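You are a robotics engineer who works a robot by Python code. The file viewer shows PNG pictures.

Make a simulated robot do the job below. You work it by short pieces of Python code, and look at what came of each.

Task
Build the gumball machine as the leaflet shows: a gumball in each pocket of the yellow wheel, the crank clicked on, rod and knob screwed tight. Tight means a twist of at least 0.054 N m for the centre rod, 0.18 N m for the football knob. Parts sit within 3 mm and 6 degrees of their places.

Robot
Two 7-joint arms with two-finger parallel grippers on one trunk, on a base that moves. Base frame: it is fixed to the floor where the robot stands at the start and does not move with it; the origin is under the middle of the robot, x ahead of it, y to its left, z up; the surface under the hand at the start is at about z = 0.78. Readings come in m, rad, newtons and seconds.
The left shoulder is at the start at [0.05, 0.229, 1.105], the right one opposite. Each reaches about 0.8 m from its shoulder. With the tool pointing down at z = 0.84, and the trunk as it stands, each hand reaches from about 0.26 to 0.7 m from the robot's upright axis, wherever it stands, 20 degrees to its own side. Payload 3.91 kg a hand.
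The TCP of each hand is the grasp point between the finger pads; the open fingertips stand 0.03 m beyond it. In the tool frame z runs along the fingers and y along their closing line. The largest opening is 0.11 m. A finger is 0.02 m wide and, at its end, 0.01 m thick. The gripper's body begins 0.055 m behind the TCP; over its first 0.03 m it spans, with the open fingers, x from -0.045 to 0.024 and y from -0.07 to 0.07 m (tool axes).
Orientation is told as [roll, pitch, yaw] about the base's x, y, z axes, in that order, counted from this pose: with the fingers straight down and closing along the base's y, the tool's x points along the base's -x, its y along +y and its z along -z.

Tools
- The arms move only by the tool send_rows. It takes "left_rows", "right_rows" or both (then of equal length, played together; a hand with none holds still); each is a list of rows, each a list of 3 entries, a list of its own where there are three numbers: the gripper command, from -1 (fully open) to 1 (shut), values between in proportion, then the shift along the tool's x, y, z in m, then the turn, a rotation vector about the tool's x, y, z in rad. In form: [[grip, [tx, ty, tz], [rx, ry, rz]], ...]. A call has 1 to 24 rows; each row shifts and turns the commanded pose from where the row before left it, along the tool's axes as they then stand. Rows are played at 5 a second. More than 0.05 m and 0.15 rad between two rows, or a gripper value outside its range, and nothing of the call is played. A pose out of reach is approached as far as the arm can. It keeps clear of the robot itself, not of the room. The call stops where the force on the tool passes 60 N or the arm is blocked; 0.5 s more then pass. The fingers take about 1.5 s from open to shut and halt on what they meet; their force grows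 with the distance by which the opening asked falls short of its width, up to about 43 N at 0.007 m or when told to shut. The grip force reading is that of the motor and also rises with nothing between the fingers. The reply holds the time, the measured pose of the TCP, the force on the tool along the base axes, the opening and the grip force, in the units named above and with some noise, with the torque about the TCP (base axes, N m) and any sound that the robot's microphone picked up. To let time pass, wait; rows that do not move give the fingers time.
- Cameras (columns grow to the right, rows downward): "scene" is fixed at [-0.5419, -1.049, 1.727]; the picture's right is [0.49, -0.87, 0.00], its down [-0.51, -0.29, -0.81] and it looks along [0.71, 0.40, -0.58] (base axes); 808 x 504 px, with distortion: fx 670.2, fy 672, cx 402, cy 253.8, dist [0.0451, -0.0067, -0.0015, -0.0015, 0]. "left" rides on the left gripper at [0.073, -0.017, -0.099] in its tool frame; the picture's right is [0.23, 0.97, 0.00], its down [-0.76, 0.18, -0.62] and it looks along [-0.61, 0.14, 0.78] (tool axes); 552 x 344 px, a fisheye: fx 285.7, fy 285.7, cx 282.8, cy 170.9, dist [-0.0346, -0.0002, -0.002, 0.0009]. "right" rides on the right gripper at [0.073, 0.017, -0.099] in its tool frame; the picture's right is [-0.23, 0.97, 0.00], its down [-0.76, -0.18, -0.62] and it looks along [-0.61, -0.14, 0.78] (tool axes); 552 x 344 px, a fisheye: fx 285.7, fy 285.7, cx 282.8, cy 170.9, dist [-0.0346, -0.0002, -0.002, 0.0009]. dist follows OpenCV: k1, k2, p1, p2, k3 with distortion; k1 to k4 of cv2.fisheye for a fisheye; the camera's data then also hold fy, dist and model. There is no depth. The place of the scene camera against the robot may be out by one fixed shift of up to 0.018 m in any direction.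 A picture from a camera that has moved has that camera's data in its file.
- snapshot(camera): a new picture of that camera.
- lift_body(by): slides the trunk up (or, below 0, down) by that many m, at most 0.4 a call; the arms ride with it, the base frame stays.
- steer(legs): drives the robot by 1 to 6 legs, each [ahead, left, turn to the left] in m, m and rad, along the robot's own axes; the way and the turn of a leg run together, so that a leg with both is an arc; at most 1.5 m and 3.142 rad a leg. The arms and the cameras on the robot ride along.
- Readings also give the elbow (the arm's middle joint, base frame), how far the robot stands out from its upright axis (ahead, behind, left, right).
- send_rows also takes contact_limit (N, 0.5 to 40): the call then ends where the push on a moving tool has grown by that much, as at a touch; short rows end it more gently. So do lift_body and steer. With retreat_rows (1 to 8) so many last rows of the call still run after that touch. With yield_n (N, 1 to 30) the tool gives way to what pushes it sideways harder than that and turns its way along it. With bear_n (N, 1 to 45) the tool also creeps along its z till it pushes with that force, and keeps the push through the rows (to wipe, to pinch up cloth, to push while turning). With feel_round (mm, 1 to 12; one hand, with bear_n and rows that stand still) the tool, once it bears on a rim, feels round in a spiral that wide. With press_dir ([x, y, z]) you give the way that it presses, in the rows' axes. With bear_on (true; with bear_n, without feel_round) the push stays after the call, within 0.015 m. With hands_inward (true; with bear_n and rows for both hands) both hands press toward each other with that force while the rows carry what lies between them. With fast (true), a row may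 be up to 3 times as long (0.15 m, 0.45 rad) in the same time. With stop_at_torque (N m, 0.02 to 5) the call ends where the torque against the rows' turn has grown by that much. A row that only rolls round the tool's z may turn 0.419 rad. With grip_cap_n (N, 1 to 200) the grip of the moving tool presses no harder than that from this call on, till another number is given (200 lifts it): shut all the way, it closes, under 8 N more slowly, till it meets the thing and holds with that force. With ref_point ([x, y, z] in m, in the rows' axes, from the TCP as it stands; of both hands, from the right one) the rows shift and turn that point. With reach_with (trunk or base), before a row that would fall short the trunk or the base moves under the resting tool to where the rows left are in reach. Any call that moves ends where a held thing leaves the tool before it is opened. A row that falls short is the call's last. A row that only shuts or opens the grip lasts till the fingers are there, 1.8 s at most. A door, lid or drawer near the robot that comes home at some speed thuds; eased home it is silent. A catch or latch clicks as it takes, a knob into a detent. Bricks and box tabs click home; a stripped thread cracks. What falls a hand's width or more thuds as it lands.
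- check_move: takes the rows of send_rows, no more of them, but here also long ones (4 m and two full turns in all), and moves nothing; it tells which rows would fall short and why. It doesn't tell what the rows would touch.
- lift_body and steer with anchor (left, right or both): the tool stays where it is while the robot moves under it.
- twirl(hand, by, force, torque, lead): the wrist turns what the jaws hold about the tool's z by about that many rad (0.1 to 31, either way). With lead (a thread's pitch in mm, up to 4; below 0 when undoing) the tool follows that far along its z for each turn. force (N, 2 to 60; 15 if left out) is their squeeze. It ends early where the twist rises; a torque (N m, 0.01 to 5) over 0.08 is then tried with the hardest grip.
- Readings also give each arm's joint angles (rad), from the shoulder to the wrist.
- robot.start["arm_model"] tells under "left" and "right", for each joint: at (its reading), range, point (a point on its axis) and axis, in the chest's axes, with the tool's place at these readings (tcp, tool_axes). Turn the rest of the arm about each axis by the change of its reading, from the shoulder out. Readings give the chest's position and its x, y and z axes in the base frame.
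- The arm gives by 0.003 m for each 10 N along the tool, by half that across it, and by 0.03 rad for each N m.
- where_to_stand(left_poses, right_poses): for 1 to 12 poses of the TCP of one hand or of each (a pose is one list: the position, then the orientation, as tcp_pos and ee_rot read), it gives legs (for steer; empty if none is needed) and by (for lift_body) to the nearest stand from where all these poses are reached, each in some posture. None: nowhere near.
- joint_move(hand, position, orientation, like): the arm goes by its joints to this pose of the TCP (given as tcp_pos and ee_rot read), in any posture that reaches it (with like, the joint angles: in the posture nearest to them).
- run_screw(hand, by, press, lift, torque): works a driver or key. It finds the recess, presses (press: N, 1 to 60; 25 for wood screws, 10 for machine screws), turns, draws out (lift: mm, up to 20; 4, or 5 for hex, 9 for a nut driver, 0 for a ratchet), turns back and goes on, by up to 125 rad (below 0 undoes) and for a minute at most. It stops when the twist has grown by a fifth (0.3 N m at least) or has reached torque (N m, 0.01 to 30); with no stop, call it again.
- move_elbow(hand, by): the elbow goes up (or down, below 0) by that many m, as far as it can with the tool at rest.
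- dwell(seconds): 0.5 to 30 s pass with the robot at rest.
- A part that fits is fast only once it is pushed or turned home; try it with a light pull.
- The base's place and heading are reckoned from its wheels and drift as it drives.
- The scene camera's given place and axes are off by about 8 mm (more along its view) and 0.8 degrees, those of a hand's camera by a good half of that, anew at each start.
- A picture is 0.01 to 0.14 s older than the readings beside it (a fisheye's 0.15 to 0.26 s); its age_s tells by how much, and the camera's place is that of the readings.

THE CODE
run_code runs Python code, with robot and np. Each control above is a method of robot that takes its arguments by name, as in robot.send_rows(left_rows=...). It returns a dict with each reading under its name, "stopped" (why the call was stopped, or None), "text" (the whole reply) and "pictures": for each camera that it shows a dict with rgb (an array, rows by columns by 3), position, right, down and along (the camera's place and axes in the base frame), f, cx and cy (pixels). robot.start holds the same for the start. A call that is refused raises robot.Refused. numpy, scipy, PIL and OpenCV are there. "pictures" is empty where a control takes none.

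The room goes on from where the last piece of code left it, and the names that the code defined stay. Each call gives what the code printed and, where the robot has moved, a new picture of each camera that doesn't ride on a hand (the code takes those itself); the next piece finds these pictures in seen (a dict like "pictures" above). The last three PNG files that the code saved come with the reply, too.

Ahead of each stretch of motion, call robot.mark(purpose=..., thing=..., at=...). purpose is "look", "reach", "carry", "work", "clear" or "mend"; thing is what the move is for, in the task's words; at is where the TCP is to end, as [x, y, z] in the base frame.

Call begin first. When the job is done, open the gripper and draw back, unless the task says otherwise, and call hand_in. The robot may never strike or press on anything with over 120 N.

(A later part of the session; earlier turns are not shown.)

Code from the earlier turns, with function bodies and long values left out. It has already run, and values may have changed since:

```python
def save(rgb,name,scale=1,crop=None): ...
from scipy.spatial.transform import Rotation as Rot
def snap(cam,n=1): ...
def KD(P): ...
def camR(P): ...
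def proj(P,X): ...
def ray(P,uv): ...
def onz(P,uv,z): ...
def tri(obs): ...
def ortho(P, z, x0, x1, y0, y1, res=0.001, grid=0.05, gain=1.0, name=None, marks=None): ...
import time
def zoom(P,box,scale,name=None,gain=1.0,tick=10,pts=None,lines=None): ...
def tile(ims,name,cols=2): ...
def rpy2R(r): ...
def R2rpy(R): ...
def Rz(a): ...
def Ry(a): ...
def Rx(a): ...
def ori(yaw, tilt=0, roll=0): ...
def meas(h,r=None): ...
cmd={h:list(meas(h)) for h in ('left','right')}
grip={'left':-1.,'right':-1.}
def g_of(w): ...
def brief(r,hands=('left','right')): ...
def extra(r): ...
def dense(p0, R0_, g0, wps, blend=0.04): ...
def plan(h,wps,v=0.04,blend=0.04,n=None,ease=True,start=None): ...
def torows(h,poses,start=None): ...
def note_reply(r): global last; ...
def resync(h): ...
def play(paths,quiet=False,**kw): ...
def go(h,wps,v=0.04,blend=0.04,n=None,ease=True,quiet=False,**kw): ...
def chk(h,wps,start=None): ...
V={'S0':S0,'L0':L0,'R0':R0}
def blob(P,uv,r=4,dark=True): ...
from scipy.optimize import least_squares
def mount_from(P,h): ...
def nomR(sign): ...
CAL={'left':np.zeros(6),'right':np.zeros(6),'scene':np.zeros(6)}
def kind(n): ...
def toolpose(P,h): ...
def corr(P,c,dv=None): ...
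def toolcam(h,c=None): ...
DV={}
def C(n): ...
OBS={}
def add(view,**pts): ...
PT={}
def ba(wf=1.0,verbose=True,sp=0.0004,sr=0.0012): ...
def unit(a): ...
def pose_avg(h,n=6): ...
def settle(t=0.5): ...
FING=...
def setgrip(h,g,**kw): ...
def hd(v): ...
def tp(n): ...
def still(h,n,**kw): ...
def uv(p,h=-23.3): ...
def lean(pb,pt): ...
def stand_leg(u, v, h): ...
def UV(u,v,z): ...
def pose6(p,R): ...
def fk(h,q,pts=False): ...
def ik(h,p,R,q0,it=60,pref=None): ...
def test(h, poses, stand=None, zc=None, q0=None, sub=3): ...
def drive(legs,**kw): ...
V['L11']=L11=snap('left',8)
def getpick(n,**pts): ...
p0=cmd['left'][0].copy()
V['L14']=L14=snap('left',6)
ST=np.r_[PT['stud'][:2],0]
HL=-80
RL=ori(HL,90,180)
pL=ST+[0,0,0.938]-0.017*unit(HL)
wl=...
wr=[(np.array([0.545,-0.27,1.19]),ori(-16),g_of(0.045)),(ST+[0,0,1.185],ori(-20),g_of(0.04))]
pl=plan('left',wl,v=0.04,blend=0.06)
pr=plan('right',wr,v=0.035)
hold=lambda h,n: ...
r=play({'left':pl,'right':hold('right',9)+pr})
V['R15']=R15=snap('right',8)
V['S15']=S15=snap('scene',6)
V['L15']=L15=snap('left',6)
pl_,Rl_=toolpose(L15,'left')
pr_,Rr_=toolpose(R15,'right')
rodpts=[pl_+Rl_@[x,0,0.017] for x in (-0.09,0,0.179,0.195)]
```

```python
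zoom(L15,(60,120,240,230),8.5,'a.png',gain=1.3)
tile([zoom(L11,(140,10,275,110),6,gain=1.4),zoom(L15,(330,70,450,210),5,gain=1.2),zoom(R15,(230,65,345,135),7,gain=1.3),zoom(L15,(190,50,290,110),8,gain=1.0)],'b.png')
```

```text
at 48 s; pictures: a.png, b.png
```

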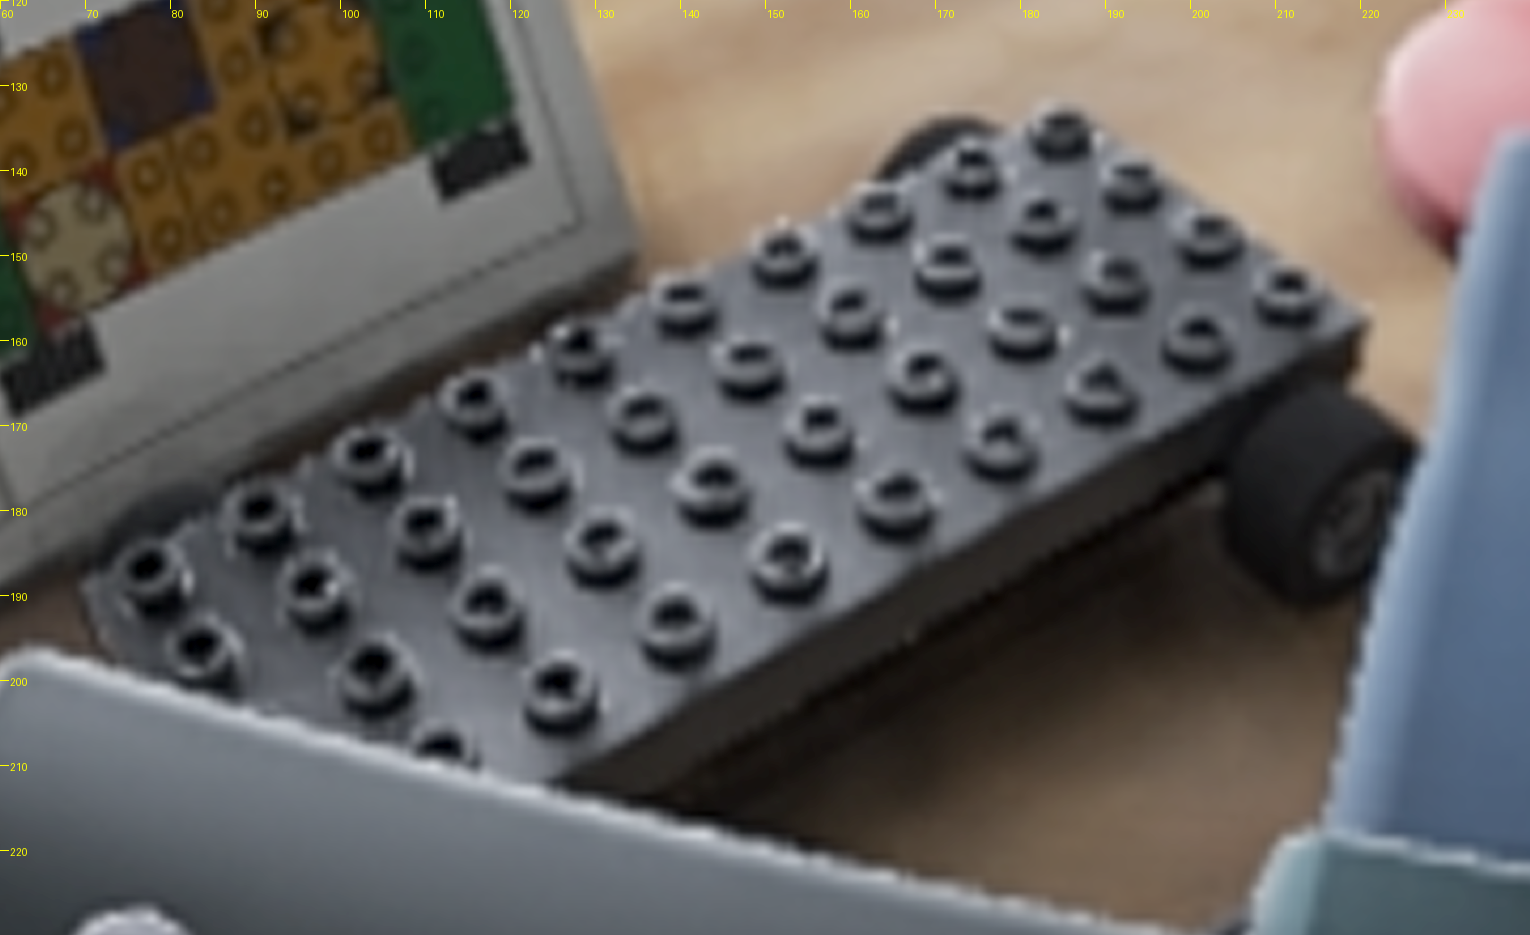

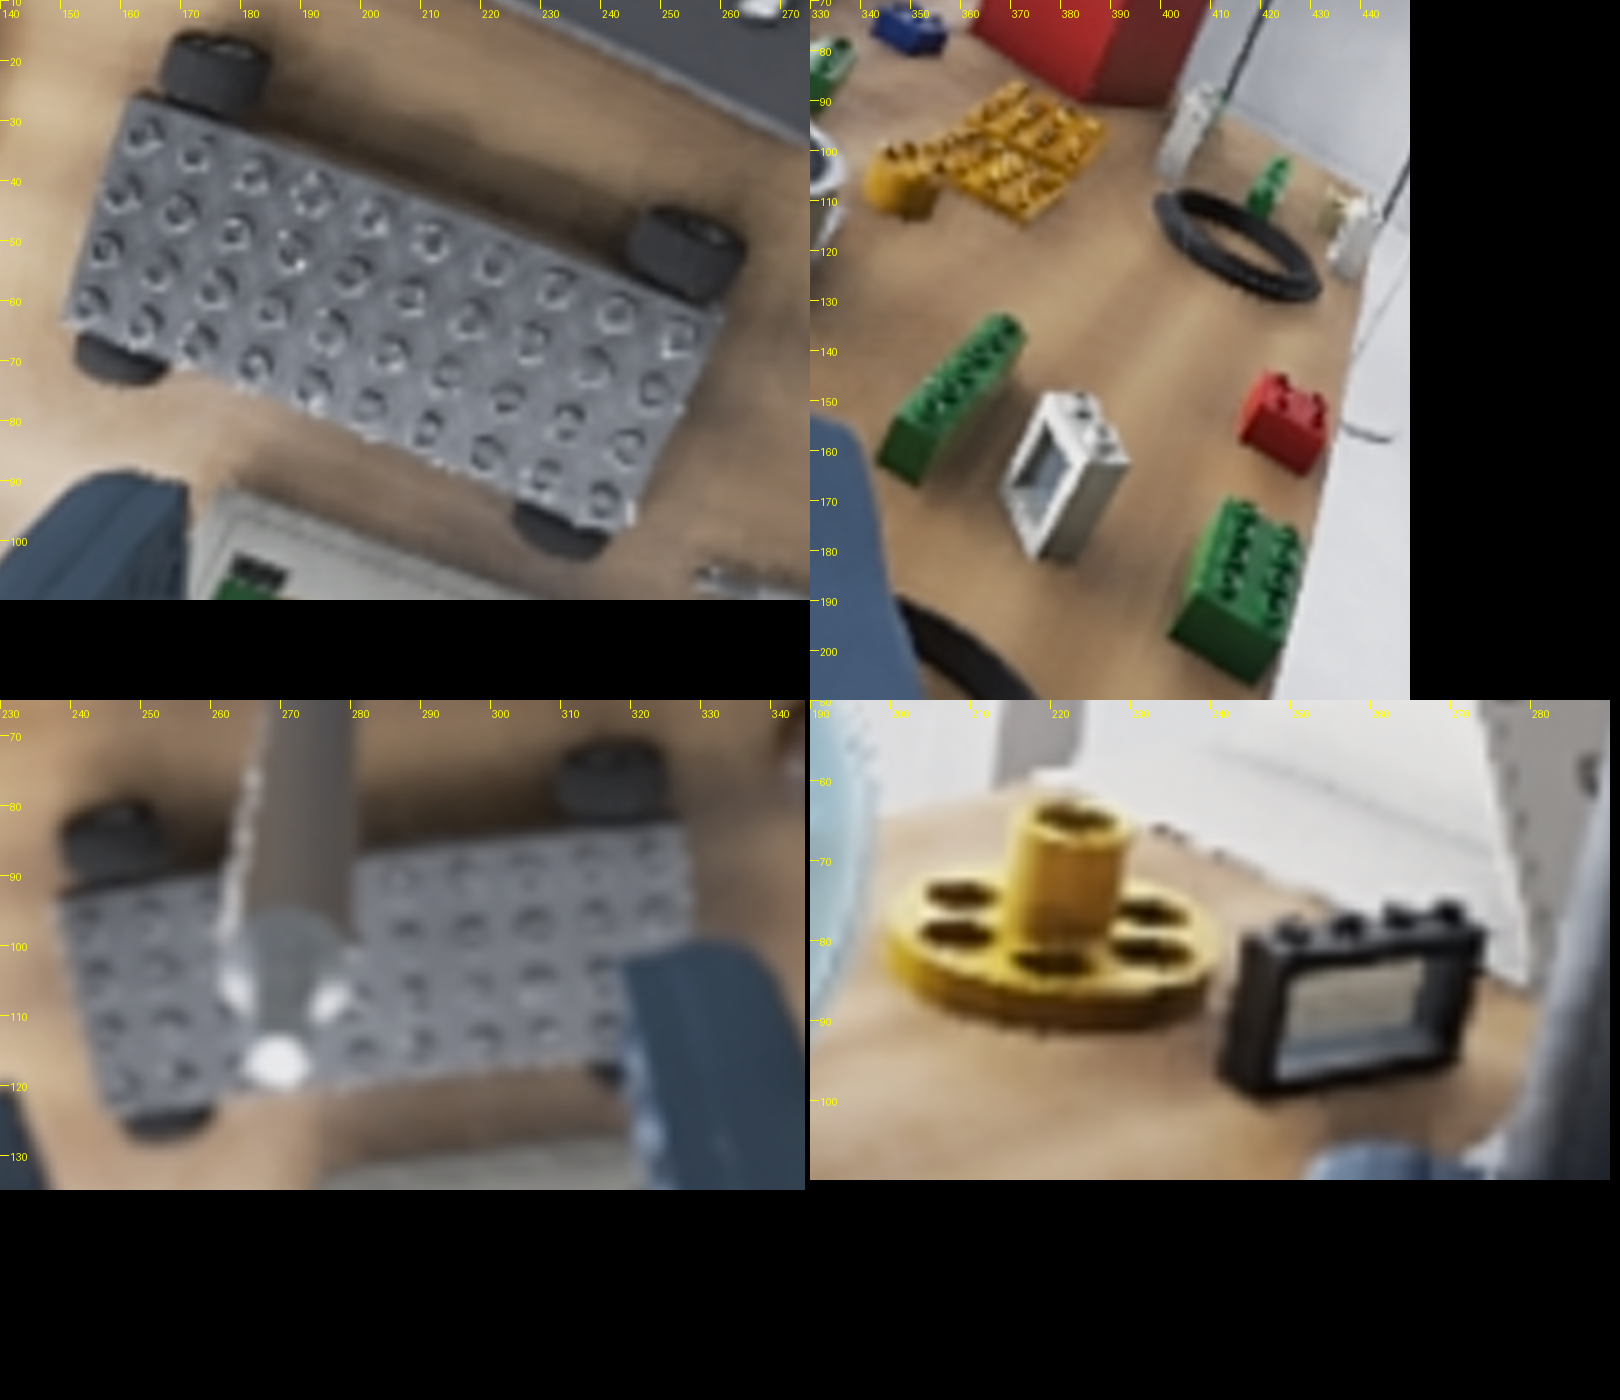

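```python
add('L15',s1=(184.6,135.1),s2=(211.6,154.1),s3=(77.5,187.1),s4=(125.6,200.6),chNR=(220.9,157.4),hub=(223.3,64.9),leaf=(280,86.2),o1=(373.2,113),bus=(134.9,150))
add('L11',s1=(155,61),s2=(163.8,33),s3=(240.5,93.2),s4=(232.3,58.3),chNR=(161.8,27.2),bus=(177,90.8))
add('R11',hub=(249,163),lid=(312,59.5),hopNR=(178.6,35.7),hopNL=(242.3,16.7),hopFL=(258.7,78.3),pBL=(460.2,15.3))
add('S2',hub=(469,223.8)); add('R0',hub=(203,227.7)); add('L0',hub=(15.6,134))
add('R15',pBR=(260.3,45.5),pBL=(308,42.2),lid=(188.3,115.8),knob=(383.3,55),chNR=(238.1,92.9))
FING+=[('left',(0.01,-0.014,0.03),(257,104)),('left',(0.01,0.014,0.03),(317.5,118))]
ba(wf=0.01,sp=0.001,sr=0.0015)
print(PT['stud'],PT['hA'])
ba(wf=1,sp=0.001,sr=0.0015)
print(PT['stud'],PT['hA'])
```

```text
rms 0.7123252161043279
R0 cFR [0.2 1.5]
L0 cpC [0.9 1.4]
L11 cpB [0.6 1.7]
Fright (0.01, -0.055, 0.03) [ 2.3 -1.7]
Fright (-0.01, -0.055, 0.03) [2.6 0.5]
Fright (0.01, 0.055, 0.03) [-1.5 -0. ]
Fright (-0.01, 0.055, 0.03) [-0.1  1.3]
Fleft (0.01, -0.055, 0.03) [ 1.8 -2.3]
Fleft (-0.01, -0.055, 0.03) [ 0.6 -0.7]
Fleft (0.01, 0.055, 0.03) [-8.1 -4.5]
Fleft (-0.01, 0.055, 0.03) [-4.8 -2.8]
Fright (0.01, -0.0268, 0.03) [ 2.1 -0.7]
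Fright (-0.01, -0.0268, 0.03) [3.  0.1]
Fright (0.01, 0.0268, 0.03) [-0.8 -0.8]
Fleft (0.01, -0.014, 0.03) [-0.6 -1.7]
Fleft (0.01, 0.014, 0.03) [-3.7 -3.4]
left [1.3 0.6 8.9] [ 0.18 -0.11 -0.25]
right [ 1.1 -0.2  8.2] [-0.01  0.24 -0.43]
scene [-3.4  6.4 -3.9] [ 0.09 -0.89  0.5 ]
L0 [-0.2 -0.3  0.5] [-0.03  0.   -0.03]
L10 [0.3 0.2 0.1] [ 0.02 -0.02 -0.  ]
L11 [ 0.   0.5 -0.6] [-0.02 -0.    0.05]
L12 [0.5 0.2 0.5] [ 0.02 -0.01 -0.02]
L15 [-0.1 -0.9  0. ] [-0.04 -0.   -0.01]
R0 [-0.5  0.   0.1] [ 0.02  0.01 -0.05]
R1 [0.4 0.8 0.5] [-0.02  0.    0.06]
R11 [ 0.5  0.9 -0.4] [ 0.03 -0.03  0.04]
R15 [0.  0.  0.3] [-0.02 -0.    0.01]
R2 [-0.3 -0.2 -0.8] [ 0.02 -0.01 -0.04]
R3 [-0.5 -0.1 -0.1] [0.02 0.02 0.05]
R5 [ 0.5 -0.2 -0. ] [ 0.01 -0.01 -0.03]
R6 [-0.1 -0.5  0.4] [-0.01  0.   -0.  ]
R8 [-0.5 -0.3 -0.6] [-0.01  0.02 -0.  ]
[ 0.554  -0.0868  0.8266] [ 0.372  -0.4568  0.7866]
rms 0.38397925773147046
R0 cFR [0.2 1.5]
L0 cpC [0.9 1.4]
L11 cpB [0.7 1.9]
Fright (0.01, -0.055, 0.03) [-0.3 -1.1]
Fright (-0.01, -0.055, 0.03) [0.4 1.5]
Fright (0.01, 0.055, 0.03) [-0.6 -0.4]
Fright (-0.01, 0.055, 0.03) [0.8 1.6]
Fleft (0.01, -0.055, 0.03) [ 1.  -0.5]
Fleft (-0.01, -0.055, 0.03) [-0.   1.9]
Fleft (0.01, 0.055, 0.03) [-3.3 -1.6]
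Fleft (-0.01, 0.055, 0.03) [-0.6  0.6]
Fright (0.01, -0.0268, 0.03) [-0.  -0.4]
Fright (-0.01, -0.0268, 0.03) [1.3 0.9]
Fright (0.01, 0.0268, 0.03) [-1. -1.]
Fleft (0.01, -0.014, 0.03) [1.2 0.5]
Fleft (0.01, 0.014, 0.03) [-0.3 -0.8]
left [ 0.1 -1.8 12.5] [ 0.01 -0.15 -0.24]
right [ 1.9 -0.8 10.8] [-0.    0.14 -0.44]
scene [-4.9  6.7 -3.8] [ 0.03 -0.78  0.52]
L0 [-0.5 -0.1  0.8] [-0.04  0.01 -0.03]
L10 [0.1 0.4 0.4] [ 0.02 -0.01 -0.  ]
L11 [-0.2  0.7  0. ] [-0.    0.    0.03]
L12 [ 0.1 -0.6  0.2] [-0.01  0.    0.  ]
L15 [-0.1  0.1 -0.2] [ 0.    0.01 -0.04]
R0 [-0.7 -0.3  0.1] [ 0.01  0.02 -0.08]
R1 [0.3 0.9 0.6] [-0.01  0.    0.07]
R11 [ 0.4  0.5 -0.3] [ 0.02 -0.02  0.03]
R15 [ 0.2 -0.   0.1] [-0.02 -0.01  0.02]
R2 [ 0.4  0.1 -0.7] [ 0.02 -0.03 -0.04]
R3 [ 0.2  0.2 -0.1] [0.02 0.01 0.05]
R5 [ 0.4 -0.4 -0.1] [ 0.01 -0.01 -0.04]
R6 [-0.1 -0.7  0.2] [-0.02  0.   -0.  ]
R8 [-0.5 -0.6 -1. ] [-0.01  0.03 -0.  ]
[ 0.5553 -0.0875  0.8236] [ 0.3725 -0.4577  0.784 ]
at 48 s; pictures: none, as the robot has not moved
```

```python
def corr(P,c,dv=None):
    Q=dict(P); R=camR(P); p=P['position']+R@c[:3]; R=R@Rot.from_rotvec(c[3:6]).as_matrix()
    if len(c)>6: Q['f']=P['f']*(1+c[6]); Q['fy']=P['fy']*(1+c[6])
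    if dv is not None:
        p=p+dv[:3]; R=Rot.from_rotvec(dv[3:]).as_matrix()@R
    Q['position']=p; Q['right'],Q['down'],Q['along']=R.T
    return Q
for k in CAL:
    if len(CAL[k])==6: CAL[k]=np.r_[CAL[k],0]
from scipy.sparse import lil_matrix
SIG={}
def ba(wf=1.0,verbose=True,sp=0.0008,sr=0.0012):
    names=[k for k in OBS if len(OBS[k])>=2]
    views=sorted({v for k in names for v in OBS[k] if v[0]!='S'})
    x0=[CAL['left'],CAL['right'],CAL['scene']]+[DV.get(v,np.zeros(6)) for v in views]+[PT[k] if k in PT else tri([(C(v),uv) for v,uv in OBS[k].items()])[0] for k in names]
    x0=np.concatenate(x0); nv=len(views)
    byv={}
    for i,k in enumerate(names):
        for v,uv in OBS[k].items(): byv.setdefault(v,[]).append((i,uv))
    def f(x,det=False):
        cal={'left':x[:7],'right':x[7:14],'scene':x[14:21]}; dv={v:x[21+6*i:27+6*i] for i,v in enumerate(views)}
        X=x[21+6*nv:].reshape(-1,3); res=[]; D=[]
        for v,l in byv.items():
            P=corr(V[v],cal[kind(v)],dv.get(v)); e=proj(P,X[[i for i,_ in l]])-np.array([uv for _,uv in l]); res.append(e.ravel()/0.5)
            if det: D+=[(v,names[i],ee) for (i,_),ee in zip(l,e)]
        TCs={h:toolcam(h,cal[h]) for h in ('left','right')}
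        for h,pt,uv in FING:
            e=proj(TCs[h],pt)[0]-uv; res.append(e*wf)
            if det: D.append(('F'+h,str(pt),e))
        for h in ('left','right'): res.append(cal[h]/np.r_[0.004,0.004,0.012,[0.006]*3,0.01])
        res.append(cal['scene']/np.r_[[0.015]*3,[0.012]*3,0.01])
        for v in views: res.append(dv[v]/SIG.get(v,np.r_[[sp]*3,[sr]*3]))
        return D if det else np.concatenate(res)
    s=least_squares(f,x0,loss='soft_l1',f_scale=2,x_scale=0.001,max_nfev=15)
    x=s.x; CAL['left'],CAL['right'],CAL['scene']=x[:7],x[7:14],x[14:21]
    for i,v in enumerate(views): DV[v]=x[21+6*i:27+6*i]
    for k,X in zip(names,x[21+6*nv:].reshape(-1,3)): PT[k]=X
    D=f(x,True)
    print('rms',np.sqrt(np.mean([d[2]**2 for d in D])))
    if verbose:
        for d in D:
            if np.abs(d[2]).max()>1.3: print(d[0],d[1],np.round(d[2],1))
        for k in CAL: print(k,np.round(CAL[k][:3]*1000,1),np.round(np.degrees(CAL[k][3:6]),2),round(CAL[k][6],4))
        for v in views[-0:]: print(v,np.round(DV[v][:3]*1000,1),np.round(np.degrees(DV[v][3:]),2))
t0=time.time(); ba(wf=0.7); print(time.time()-t0)
SC=C('S2'); ZT=0.780
for k in ('stud','boss','pinL','pinR','pFL','pFR','pBL','pBR','cNL','cFL','cFR'): print(k,PT[k])
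pl_,Rl_=tp('L15'); pr_,Rr_=tp('R15'); print(pl_,pr_)
rodpts=np.array([pl_+Rl_@[x,0,0.0255] for x in (-0.09,0,0.179,0.195)]); print(rodpts)
print(proj(C('R15'),rodpts), proj(SC,rodpts))
for z in (1.128,1.133,1.138): print(onz(C('R15'),(269.6,116.7),z))
# rod in the left tool frame from its edges
TL=toolcam('left')
for e in ([(302,0),(335.5,2)],[(280,90),(307,96)]):
    d=ray(TL,e); m=d.sum(0); m/=np.linalg.norm(m); t=-TL['position'][1]/m[1]; print(TL['position']+m*t, np.arccos(d[0]@d[1])*t)
```

```text
rms 0.37369424487230923
R0 cFR [0.3 1.5]
L0 cpC [0.9 1.3]
L11 cpB [0.8 1.9]
Fright (-0.01, -0.055, 0.03) [0.4 1.6]
Fright (-0.01, 0.055, 0.03) [1.1 1.5]
Fleft (-0.01, -0.055, 0.03) [-0.5  1.9]
Fleft (0.01, 0.055, 0.03) [-2.7 -1.6]
Fright (-0.01, -0.0268, 0.03) [1.3 1. ]
Fleft (0.01, -0.014, 0.03) [1.3 0.3]
left [-0.2 -2.1 14.2] [-0.1  -0.05 -0.22] -0.0061
right [ 1.9 -0.9 11.5] [-0.06  0.1  -0.38] -0.0033
scene [-4.8  8.5  0.8] [ 0.08 -0.78  0.54] -0.0044
L0 [-0.2 -0.3  0.2] [-0.03  0.01 -0.  ]
L10 [0.2 0.3 0.1] [ 0.02 -0.01  0.01]
L11 [ 0.   0.5 -0.2] [-0.01 -0.    0.01]
L12 [ 0.2 -0.   0.4] [ 0.01  0.   -0.  ]
L15 [-0.  -0.  -0.1] [-0.   -0.   -0.02]
R0 [-0.7 -0.3 -0.1] [ 0.01  0.03 -0.05]
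R1 [0.1 0.7 0.5] [-0.01  0.    0.05]
R11 [ 0.4  0.3 -0.2] [ 0.01 -0.02  0.02]
R15 [ 0.3 -0.   0.1] [-0.01 -0.02  0.02]
R2 [ 0.1 -0.1 -0.6] [ 0.01 -0.02 -0.04]
R3 [-0.1 -0.   0.1] [0.01 0.01 0.04]
R5 [ 0.3 -0.1  0. ] [ 0.01 -0.01 -0.03]
R6 [-0.1 -0.5  0.3] [-0.01  0.   -0.  ]
R8 [-0.5 -0.3 -0.7] [-0.    0.02 -0.  ]
9.841307401657104
stud [ 0.5553 -0.0874  0.8238]
boss [ 0.5552 -0.0873  0.8119]
pinL [ 0.5077 -0.0259  0.8005]
pinR [ 0.4778 -0.0819  0.7999]
pFL [ 0.54   -0.0329  0.7959]
pFR [ 0.5009 -0.1042  0.7976]
pBL [ 0.6101 -0.0718  0.7972]
pBR [ 0.5719 -0.1426  0.7976]
cNL [0.5076 0.0175 0.7885]
cFL [ 0.6464 -0.0586  0.7919]
cFR [ 0.5811 -0.1799  0.7905]
[ 0.5516 -0.071   0.9378] [ 0.5531 -0.0874  1.1852]
[[ 0.5562 -0.096   0.8477]
 [ 0.556  -0.0961  0.9377]
 [ 0.5555 -0.0964  1.1167]
 [ 0.5555 -0.0964  1.1327]]
[[278.0592  28.7894]
 [276.5618  41.4839]
 [269.5233 105.2864]
 [268.2612 117.5322]] [[297.6126 204.3456]
 [293.5563 172.5038]
 [284.5342 102.3246]
 [283.6576  95.5514]]
[[ 0.5575 -0.097   1.128 ]]
[[ 0.5554 -0.0954  1.133 ]]
[[ 0.5533 -0.0937  1.138 ]]
[0.0617 0.     0.033 ] 0.013581441823289717
[0.0193 0.     0.0295] 0.01215795141786166
at 48 s; pictures: none, as the robot has not moved
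```

```python
tgt=np.array([0.5555,-0.0962,1.095])
robot.mark(purpose='reach',thing='centre rod',at=list(tgt))
off=pr_-cmd['right'][0]
r=go('right',[(tgt-off+[0,0,0.07],ori(-20),g_of(0.036)),(tgt-off,None,g_of(0.03))],v=0.03,blend=0.015)
settle()
V['R16']=R16=snap('right',6)
p,R=toolpose(R16,'right'); print(p,np.degrees(R2rpy(R)))
zoom(R16,(190,0,370,260),5,'a.png',tick=20,gain=1.3,pts=proj(toolcam('right'),[(0,0,z) for z in (-0.038,-0.022,0,0.03,0.1,0.157,0.247)]))
```

```text
> right joints allow a turn about the tool's z of: [3.84, -1.571]
  > stops so far: 1
t=49.5 stop=None
 right p=[ 0.5553 -0.0968  1.094 ] rpy=[ -0.1  -0.3 -20.1] F=[-0.2, 0.6, -0.2] T=[0.0, 0.05, 0.01] open=0.0305 gf=0.1 q=[ 2.2   0.17 -1.71  1.6  -0.96  1.55 -1.63]
  err right [-0.5 -0.5 -0.8] [-0.21 -0.23 -0.05]
[ 0.5565 -0.0968  1.0937] [ -0.1371  -0.3583 -19.9823]
at 50 s; pictures: scene, a.png
```

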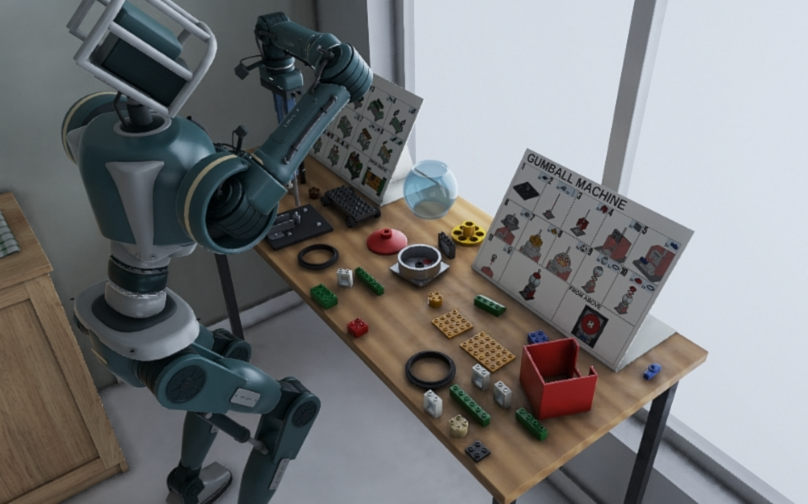

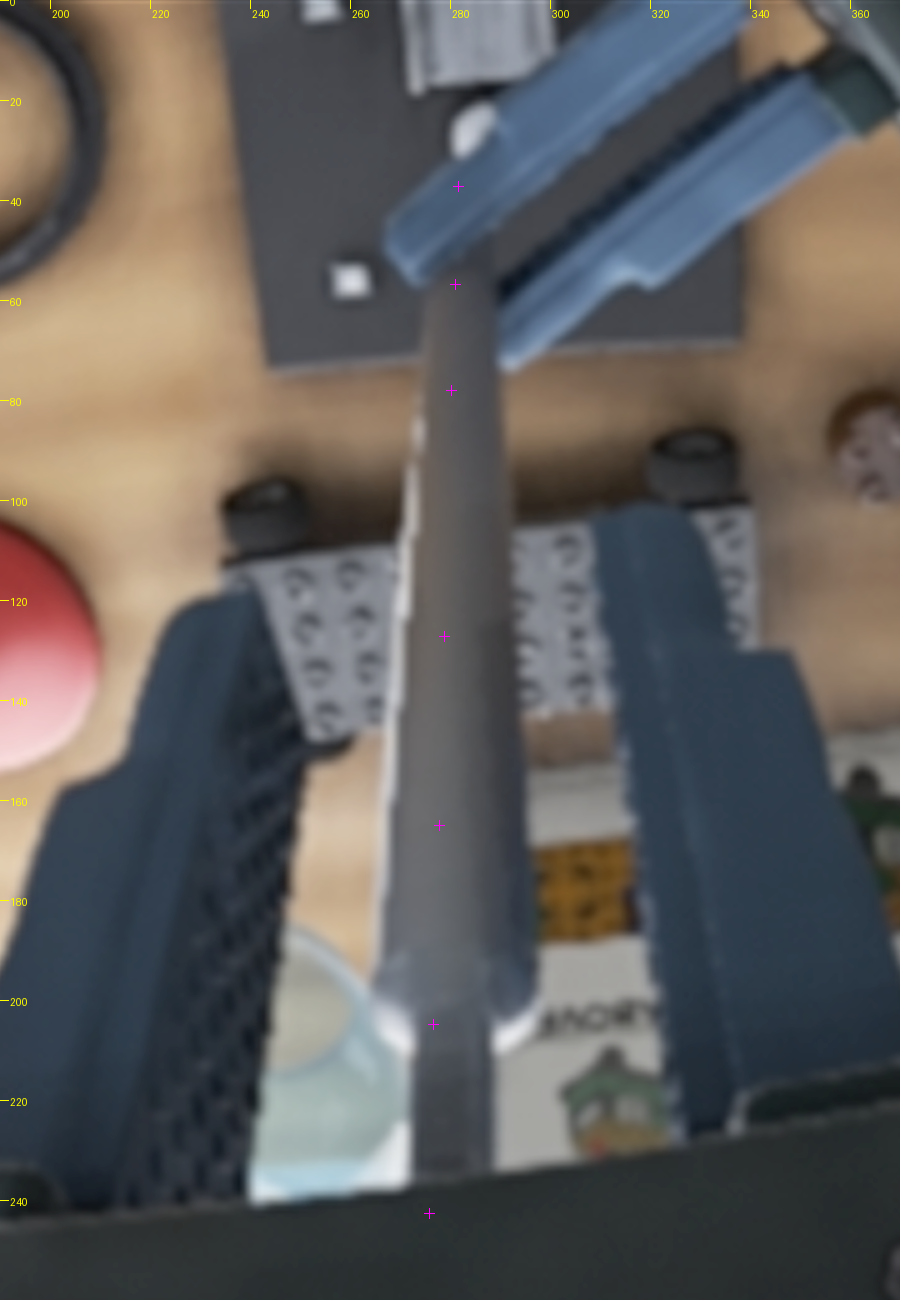

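```python
add('R16',pBR=(260,56),pFR=(254,1.5))
X,e=tri([(C('R15'),(270.8,103.5)),(C('R16'),(281,202))]); print(X,e)
p,R=toolpose(R16,'right'); d=R.T@(X-p); print(d)
d[2]=0; d[0]=np.clip(d[0],-0.001,0.001)
r=play({'right':[(cmd['right'][0]+R@d,cmd['right'][1],g_of(0.02)),(cmd['right'][0]+R@d,cmd['right'][1],1.0),(cmd['right'][0]+R@d,cmd['right'][1],1.0),(cmd['right'][0]+R@d,cmd['right'][1],1.0)]})
brief(r)
```

```text
[ 0.5553 -0.0948  1.1163] [array([ 0.7, -0.1]), array([-1.3,  0.1])]
[ 0.0016  0.0014 -0.0226]
  > right joints allow a turn about the tool's z of: [3.84, -1.571]
  > stops so far: 1
t=51.1 stop=None
 right p=[ 0.5555 -0.096   1.093 ] rpy=[ -0.1  -0.3 -20.1] F=[0.1, -0.4, -0.6] T=[-0.04, 0.0, 0.01] open=0.0112 gf=42.6 q=[ 2.2   0.17 -1.71  1.59 -0.96  1.55 -1.63]
  err right [ 0.2 -1.4 -1.7] [-0.23 -0.28 -0.05]
t=51.1 stop=None
 left p=[ 0.5512 -0.0703  0.9387] rpy=[-117.1   90.1  -17.2] F=[0.4, 0.1, -0.9] T=[-0.06, -0.02, 0.01] open=0.0108 gf=43.0 q=[ 0.6   1.06 -1.13  2.26  0.09  0.09 -2.27]
 right p=[ 0.5555 -0.096   1.093 ] rpy=[ -0.1  -0.3 -20.1] F=[0.1, -0.4, -0.6] T=[-0.04, 0.0, 0.01] open=0.0112 gf=42.6 q=[ 2.2   0.17 -1.71  1.59 -0.96  1.55 -1.63]
at 51 s; pictures: scene
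```

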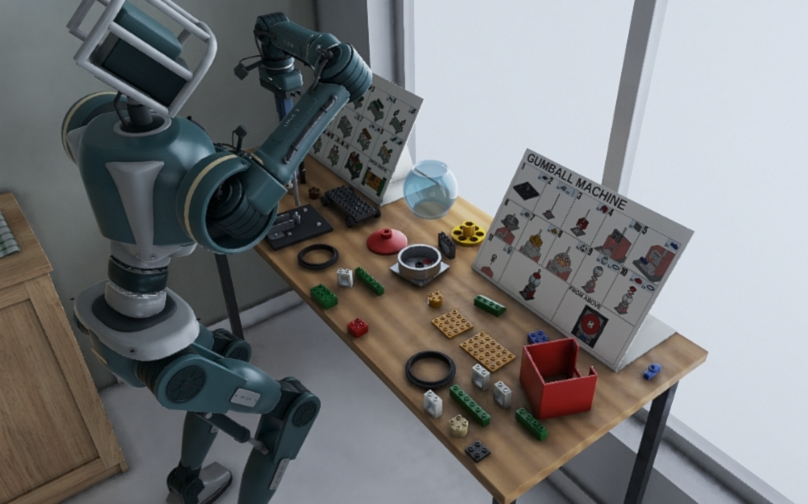

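```python
ST=np.r_[PT['stud'][:2],0]
robot.mark(purpose='carry',thing='centre rod',at=list(ST+[0,0,1.07]))
pL2=ST+[0,0,0.905]-0.07*unit(HL); RL2=ori(HL,72,180)
pl=[(cmd['left'][0],cmd['left'][1],g_of(0.03))]*2+plan('left',[(cmd['left'][0]-0.03*unit(HL),None,g_of(0.05)),(pL2,RL2,g_of(0.06))],v=0.03,start=(cmd['left'][0],cmd['left'][1],g_of(0.03)))
pr=hold('right',4)+plan('right',[(cmd['right'][0]+[0,0.0078,-0.016],None)],v=0.006)
r=play({'left':pl,'right':pr})
settle()
V['R17']=R17=snap('right',8); V['L17']=L17=snap('left',8); V['S17']=S17=snap('scene',6)
p,R=toolpose(R17,'right'); print(p,np.degrees(R2rpy(R)))
tip=p+R@[0,0,0.2455]; print(tip)
kk=('stud','boss','pFL','pFR','pBL','pBR','pinL','pinR')
zoom(L17,(190,70,370,240),8,'a.png',tick=10,gain=1.3,pts=proj(C('L17'),[tip]+[PT[k] for k in kk]))
zoom(R17,(235,0,345,90),12,'b.png',tick=10,gain=1.3,pts=proj(C('R17'),[tip]+[PT[k] for k in kk]))
zoom(S17,(270,180,330,235),14,'c.png',tick=10,gain=1.5,pts=proj(SC,[tip]+[PT[k] for k in kk]))
```

```text
> left joints allow a turn about the tool's z of: [2.269, -6.283]
  > right joints allow a turn about the tool's z of: [3.84, -1.571]
  > stops so far: 1
t=53.8 stop=None
 left p=[ 0.543  -0.0175  0.9045] rpy=[-0.7 71.8 99.5] F=[0.2, 0.4, -0.3] T=[0.01, 0.03, -0.01] open=0.0604 gf=0.1 q=[ 1.32  1.28 -1.88  2.35 -0.07  0.02 -1.97]
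 right p=[ 0.5559 -0.0877  1.0771] rpy=[ -0.1  -0.3 -20.1] F=[-0.5, -0.2, -1.0] T=[0.0, -0.01, 0.0] open=0.0111 gf=43.3 q=[ 2.17  0.15 -1.72  1.6  -0.98  1.52 -1.61]
  err left [-0.1  0.9 -0.5] [ 0.19 -0.18  0.18]
  err right [ 0.6 -0.9 -1.6] [-0.17 -0.3  -0.05]
[ 0.5555 -0.0875  1.0778] [ -0.0648  -0.3645 -19.9899]
[ 0.5569 -0.0882  0.8323]
at 54 s; pictures: scene, a.png, b.png, c.png
```

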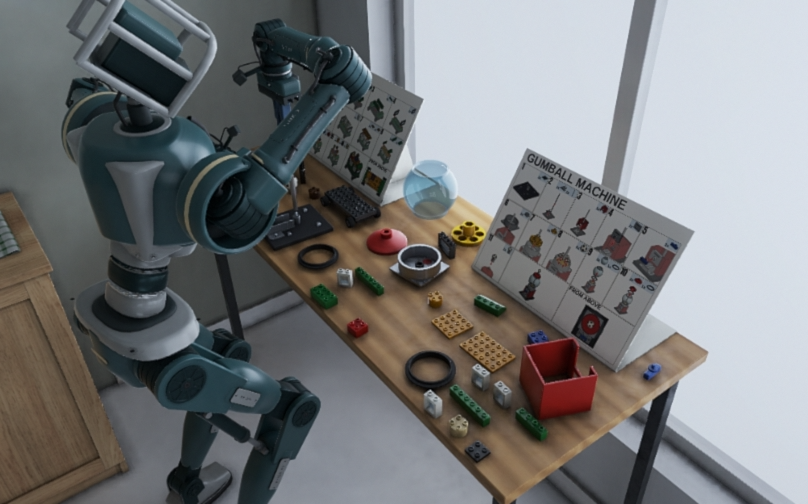

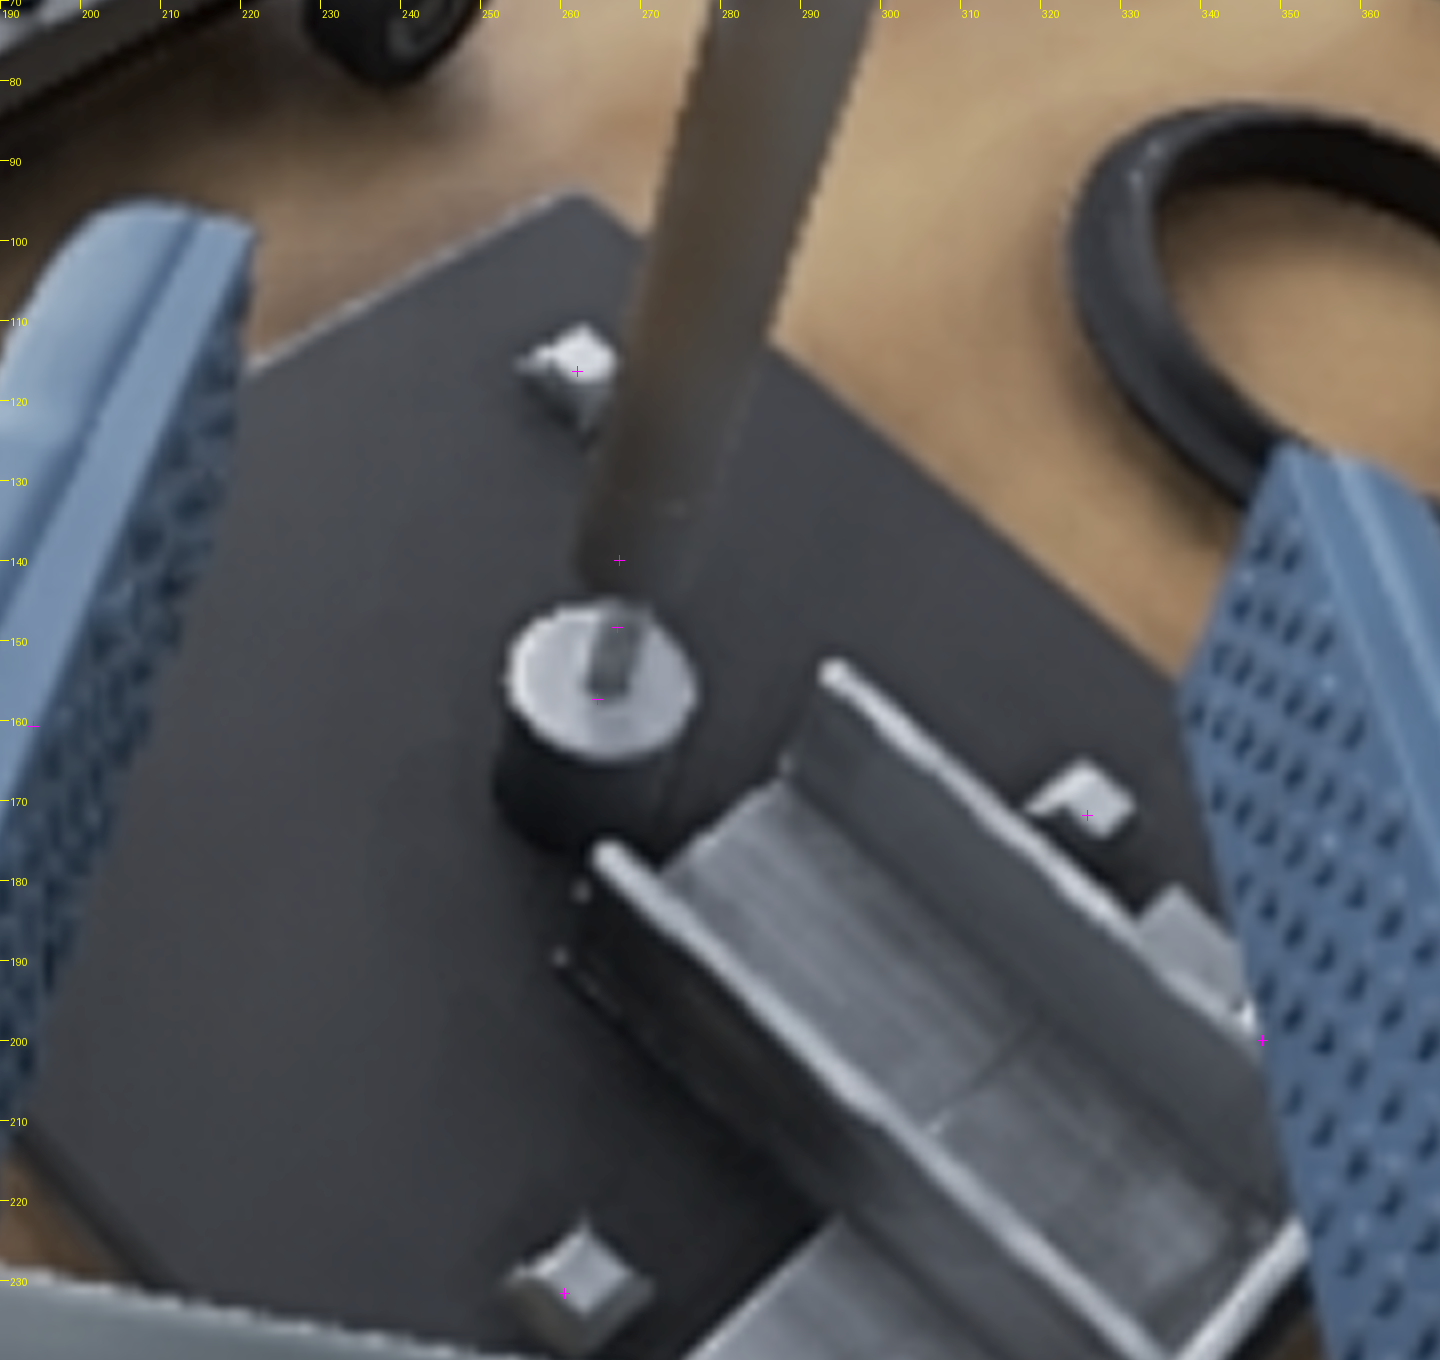

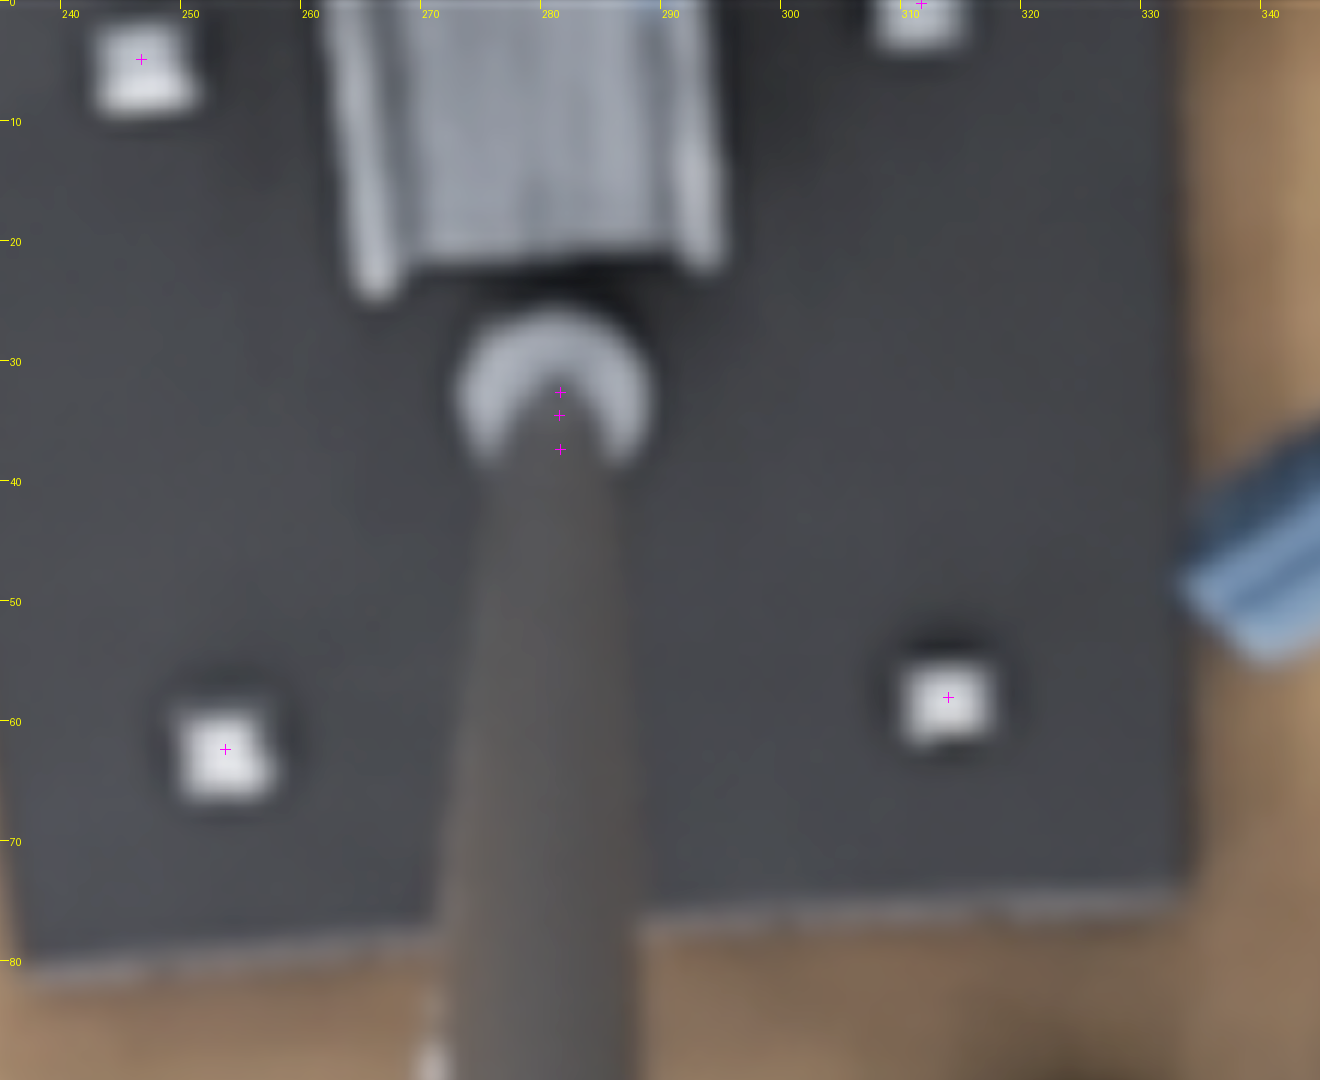

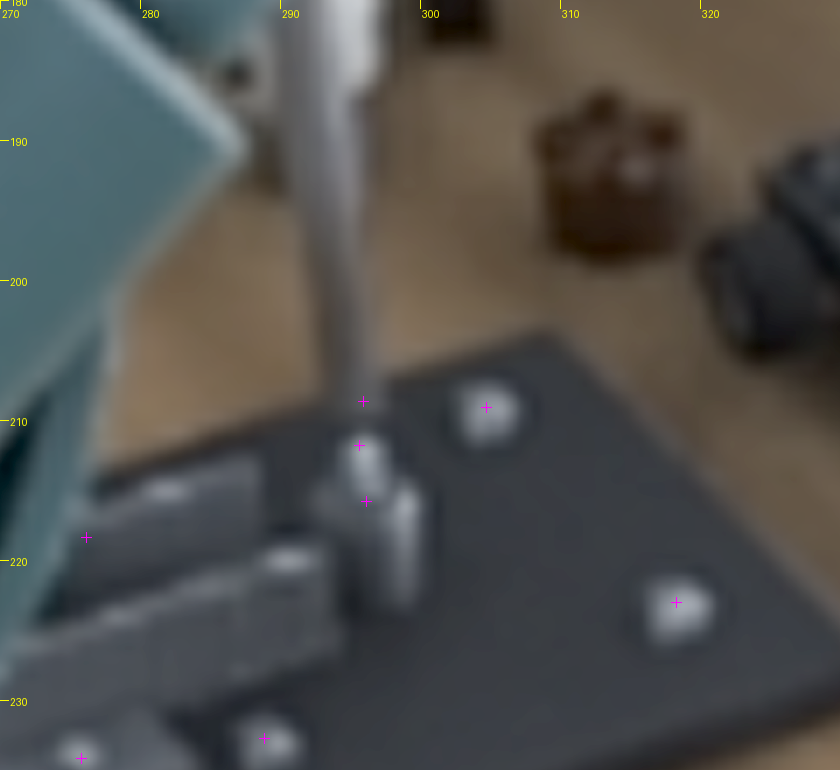

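```python
add('L17',pBR=(262.7,114.6),pFR=(326.6,169.9),pFL=(262.8,229.6),boss=(265.2,155),stud=(267.8,147.5),cFR=(261.8,93.2))
add('R17',pFR=(247,5.8),pBR=(253.8,63),pBL=(314,58.3),boss=(281.1,33.2))
r=go('right',[(cmd['right'][0]+[0,0,-0.02],None)],v=0.002,ease=False,contact_limit=4)
r=settle(); print(r['right_mean force'],r['right_tcp_pos'])
V['L18']=L18=snap('left',8); V['R18']=R18=snap('right',4)
print(toolpose(R18,'right')[0])
tile([zoom(L18,(235,105,305,185),10,gain=1.8),zoom(R18,(255,10,310,70),12,gain=1.4)],'a.png')
```

```text
> right joints allow a turn about the tool's z of: [3.84, -1.571]
  > stops so far: 1
  > stopped in row 9 (right hand): the force on the tool changed by as much as was asked; the commanded pose now lies on the row's line, as far along as the tool got
t=56.7 stop=stopped in row 9 (right hand): the force on the tool changed by as much as was asked; the commanded pose now lies on the row's line, as far along as the tool got
 right p=[ 0.5543 -0.0881  1.0629] rpy=[  0.1  -0.3 -20.1] F=[-2.3, 1.7, 0.0] T=[0.03, 0.02, 0.02] open=0.0111 gf=43.2 q=[ 2.15  0.15 -1.73  1.63 -1.    1.49 -1.6 ]
  err right [0. 0. 0.] [0. 0. 0.]
[-2.89, 1.02, 0.05] [0.5543, -0.0881, 1.0629]
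[ 0.5558 -0.0875  1.0637]
at 57 s; pictures: scene, a.png
```

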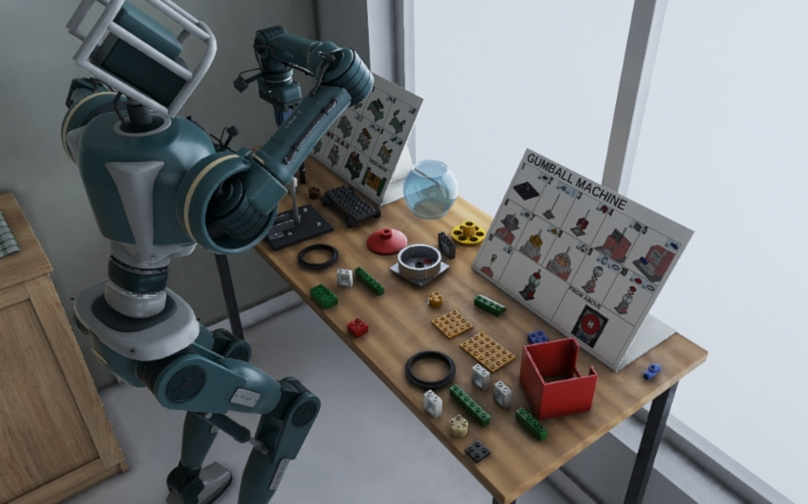

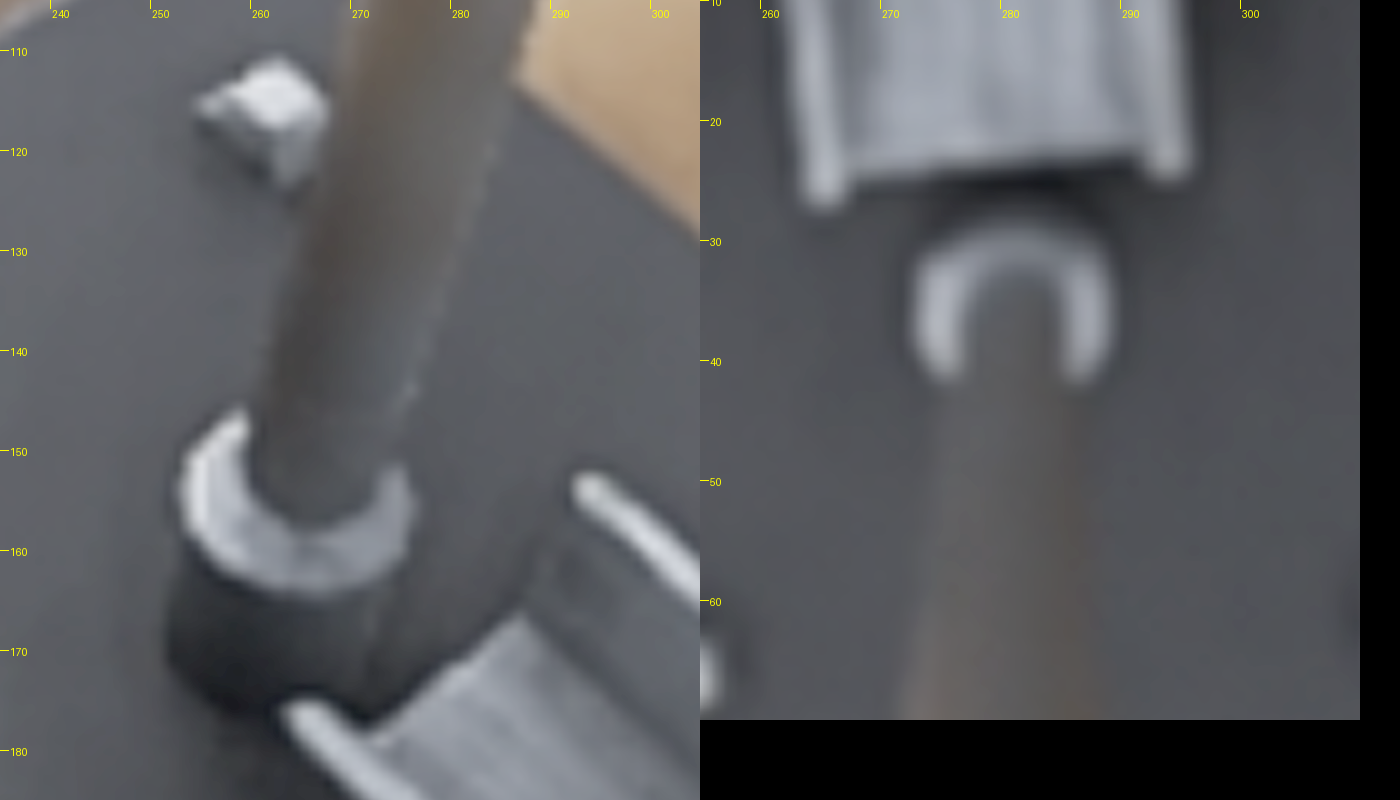

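```python
robot.mark(purpose='work',thing='centre rod',at=[0.555,-0.0875,1.057])
r=robot.twirl(hand='right',by=25,force=20,torque=0.09,lead=1.5); note_reply(r); extra(r); brief(r,['right'])
settle()
V['L19']=L19=snap('left',8); V['R19']=R19=snap('right',4)
print(toolpose(R19,'right')[0])
tile([zoom(L19,(235,105,305,185),10,gain=1.8),zoom(R19,(190,0,370,260),3.5,gain=1.4)],'a.png')
```

```text
> stops so far: 1
  > fingers rolled: 22.34
  > strokes: 8
t=122.0 stop=None
 right p=[ 0.5547 -0.0875  1.0602] rpy=[ -0.1  -0.5 139.5] F=[-0.1, -0.6, -0.1] T=[-0.03, -0.02, -0.01] open=0.0196 gf=0.1 q=[ 1.99  0.16 -1.57  1.63 -1.15  1.62  1.97]
[ 0.5553 -0.0895  1.0602]
at 123 s; pictures: scene, a.png
```

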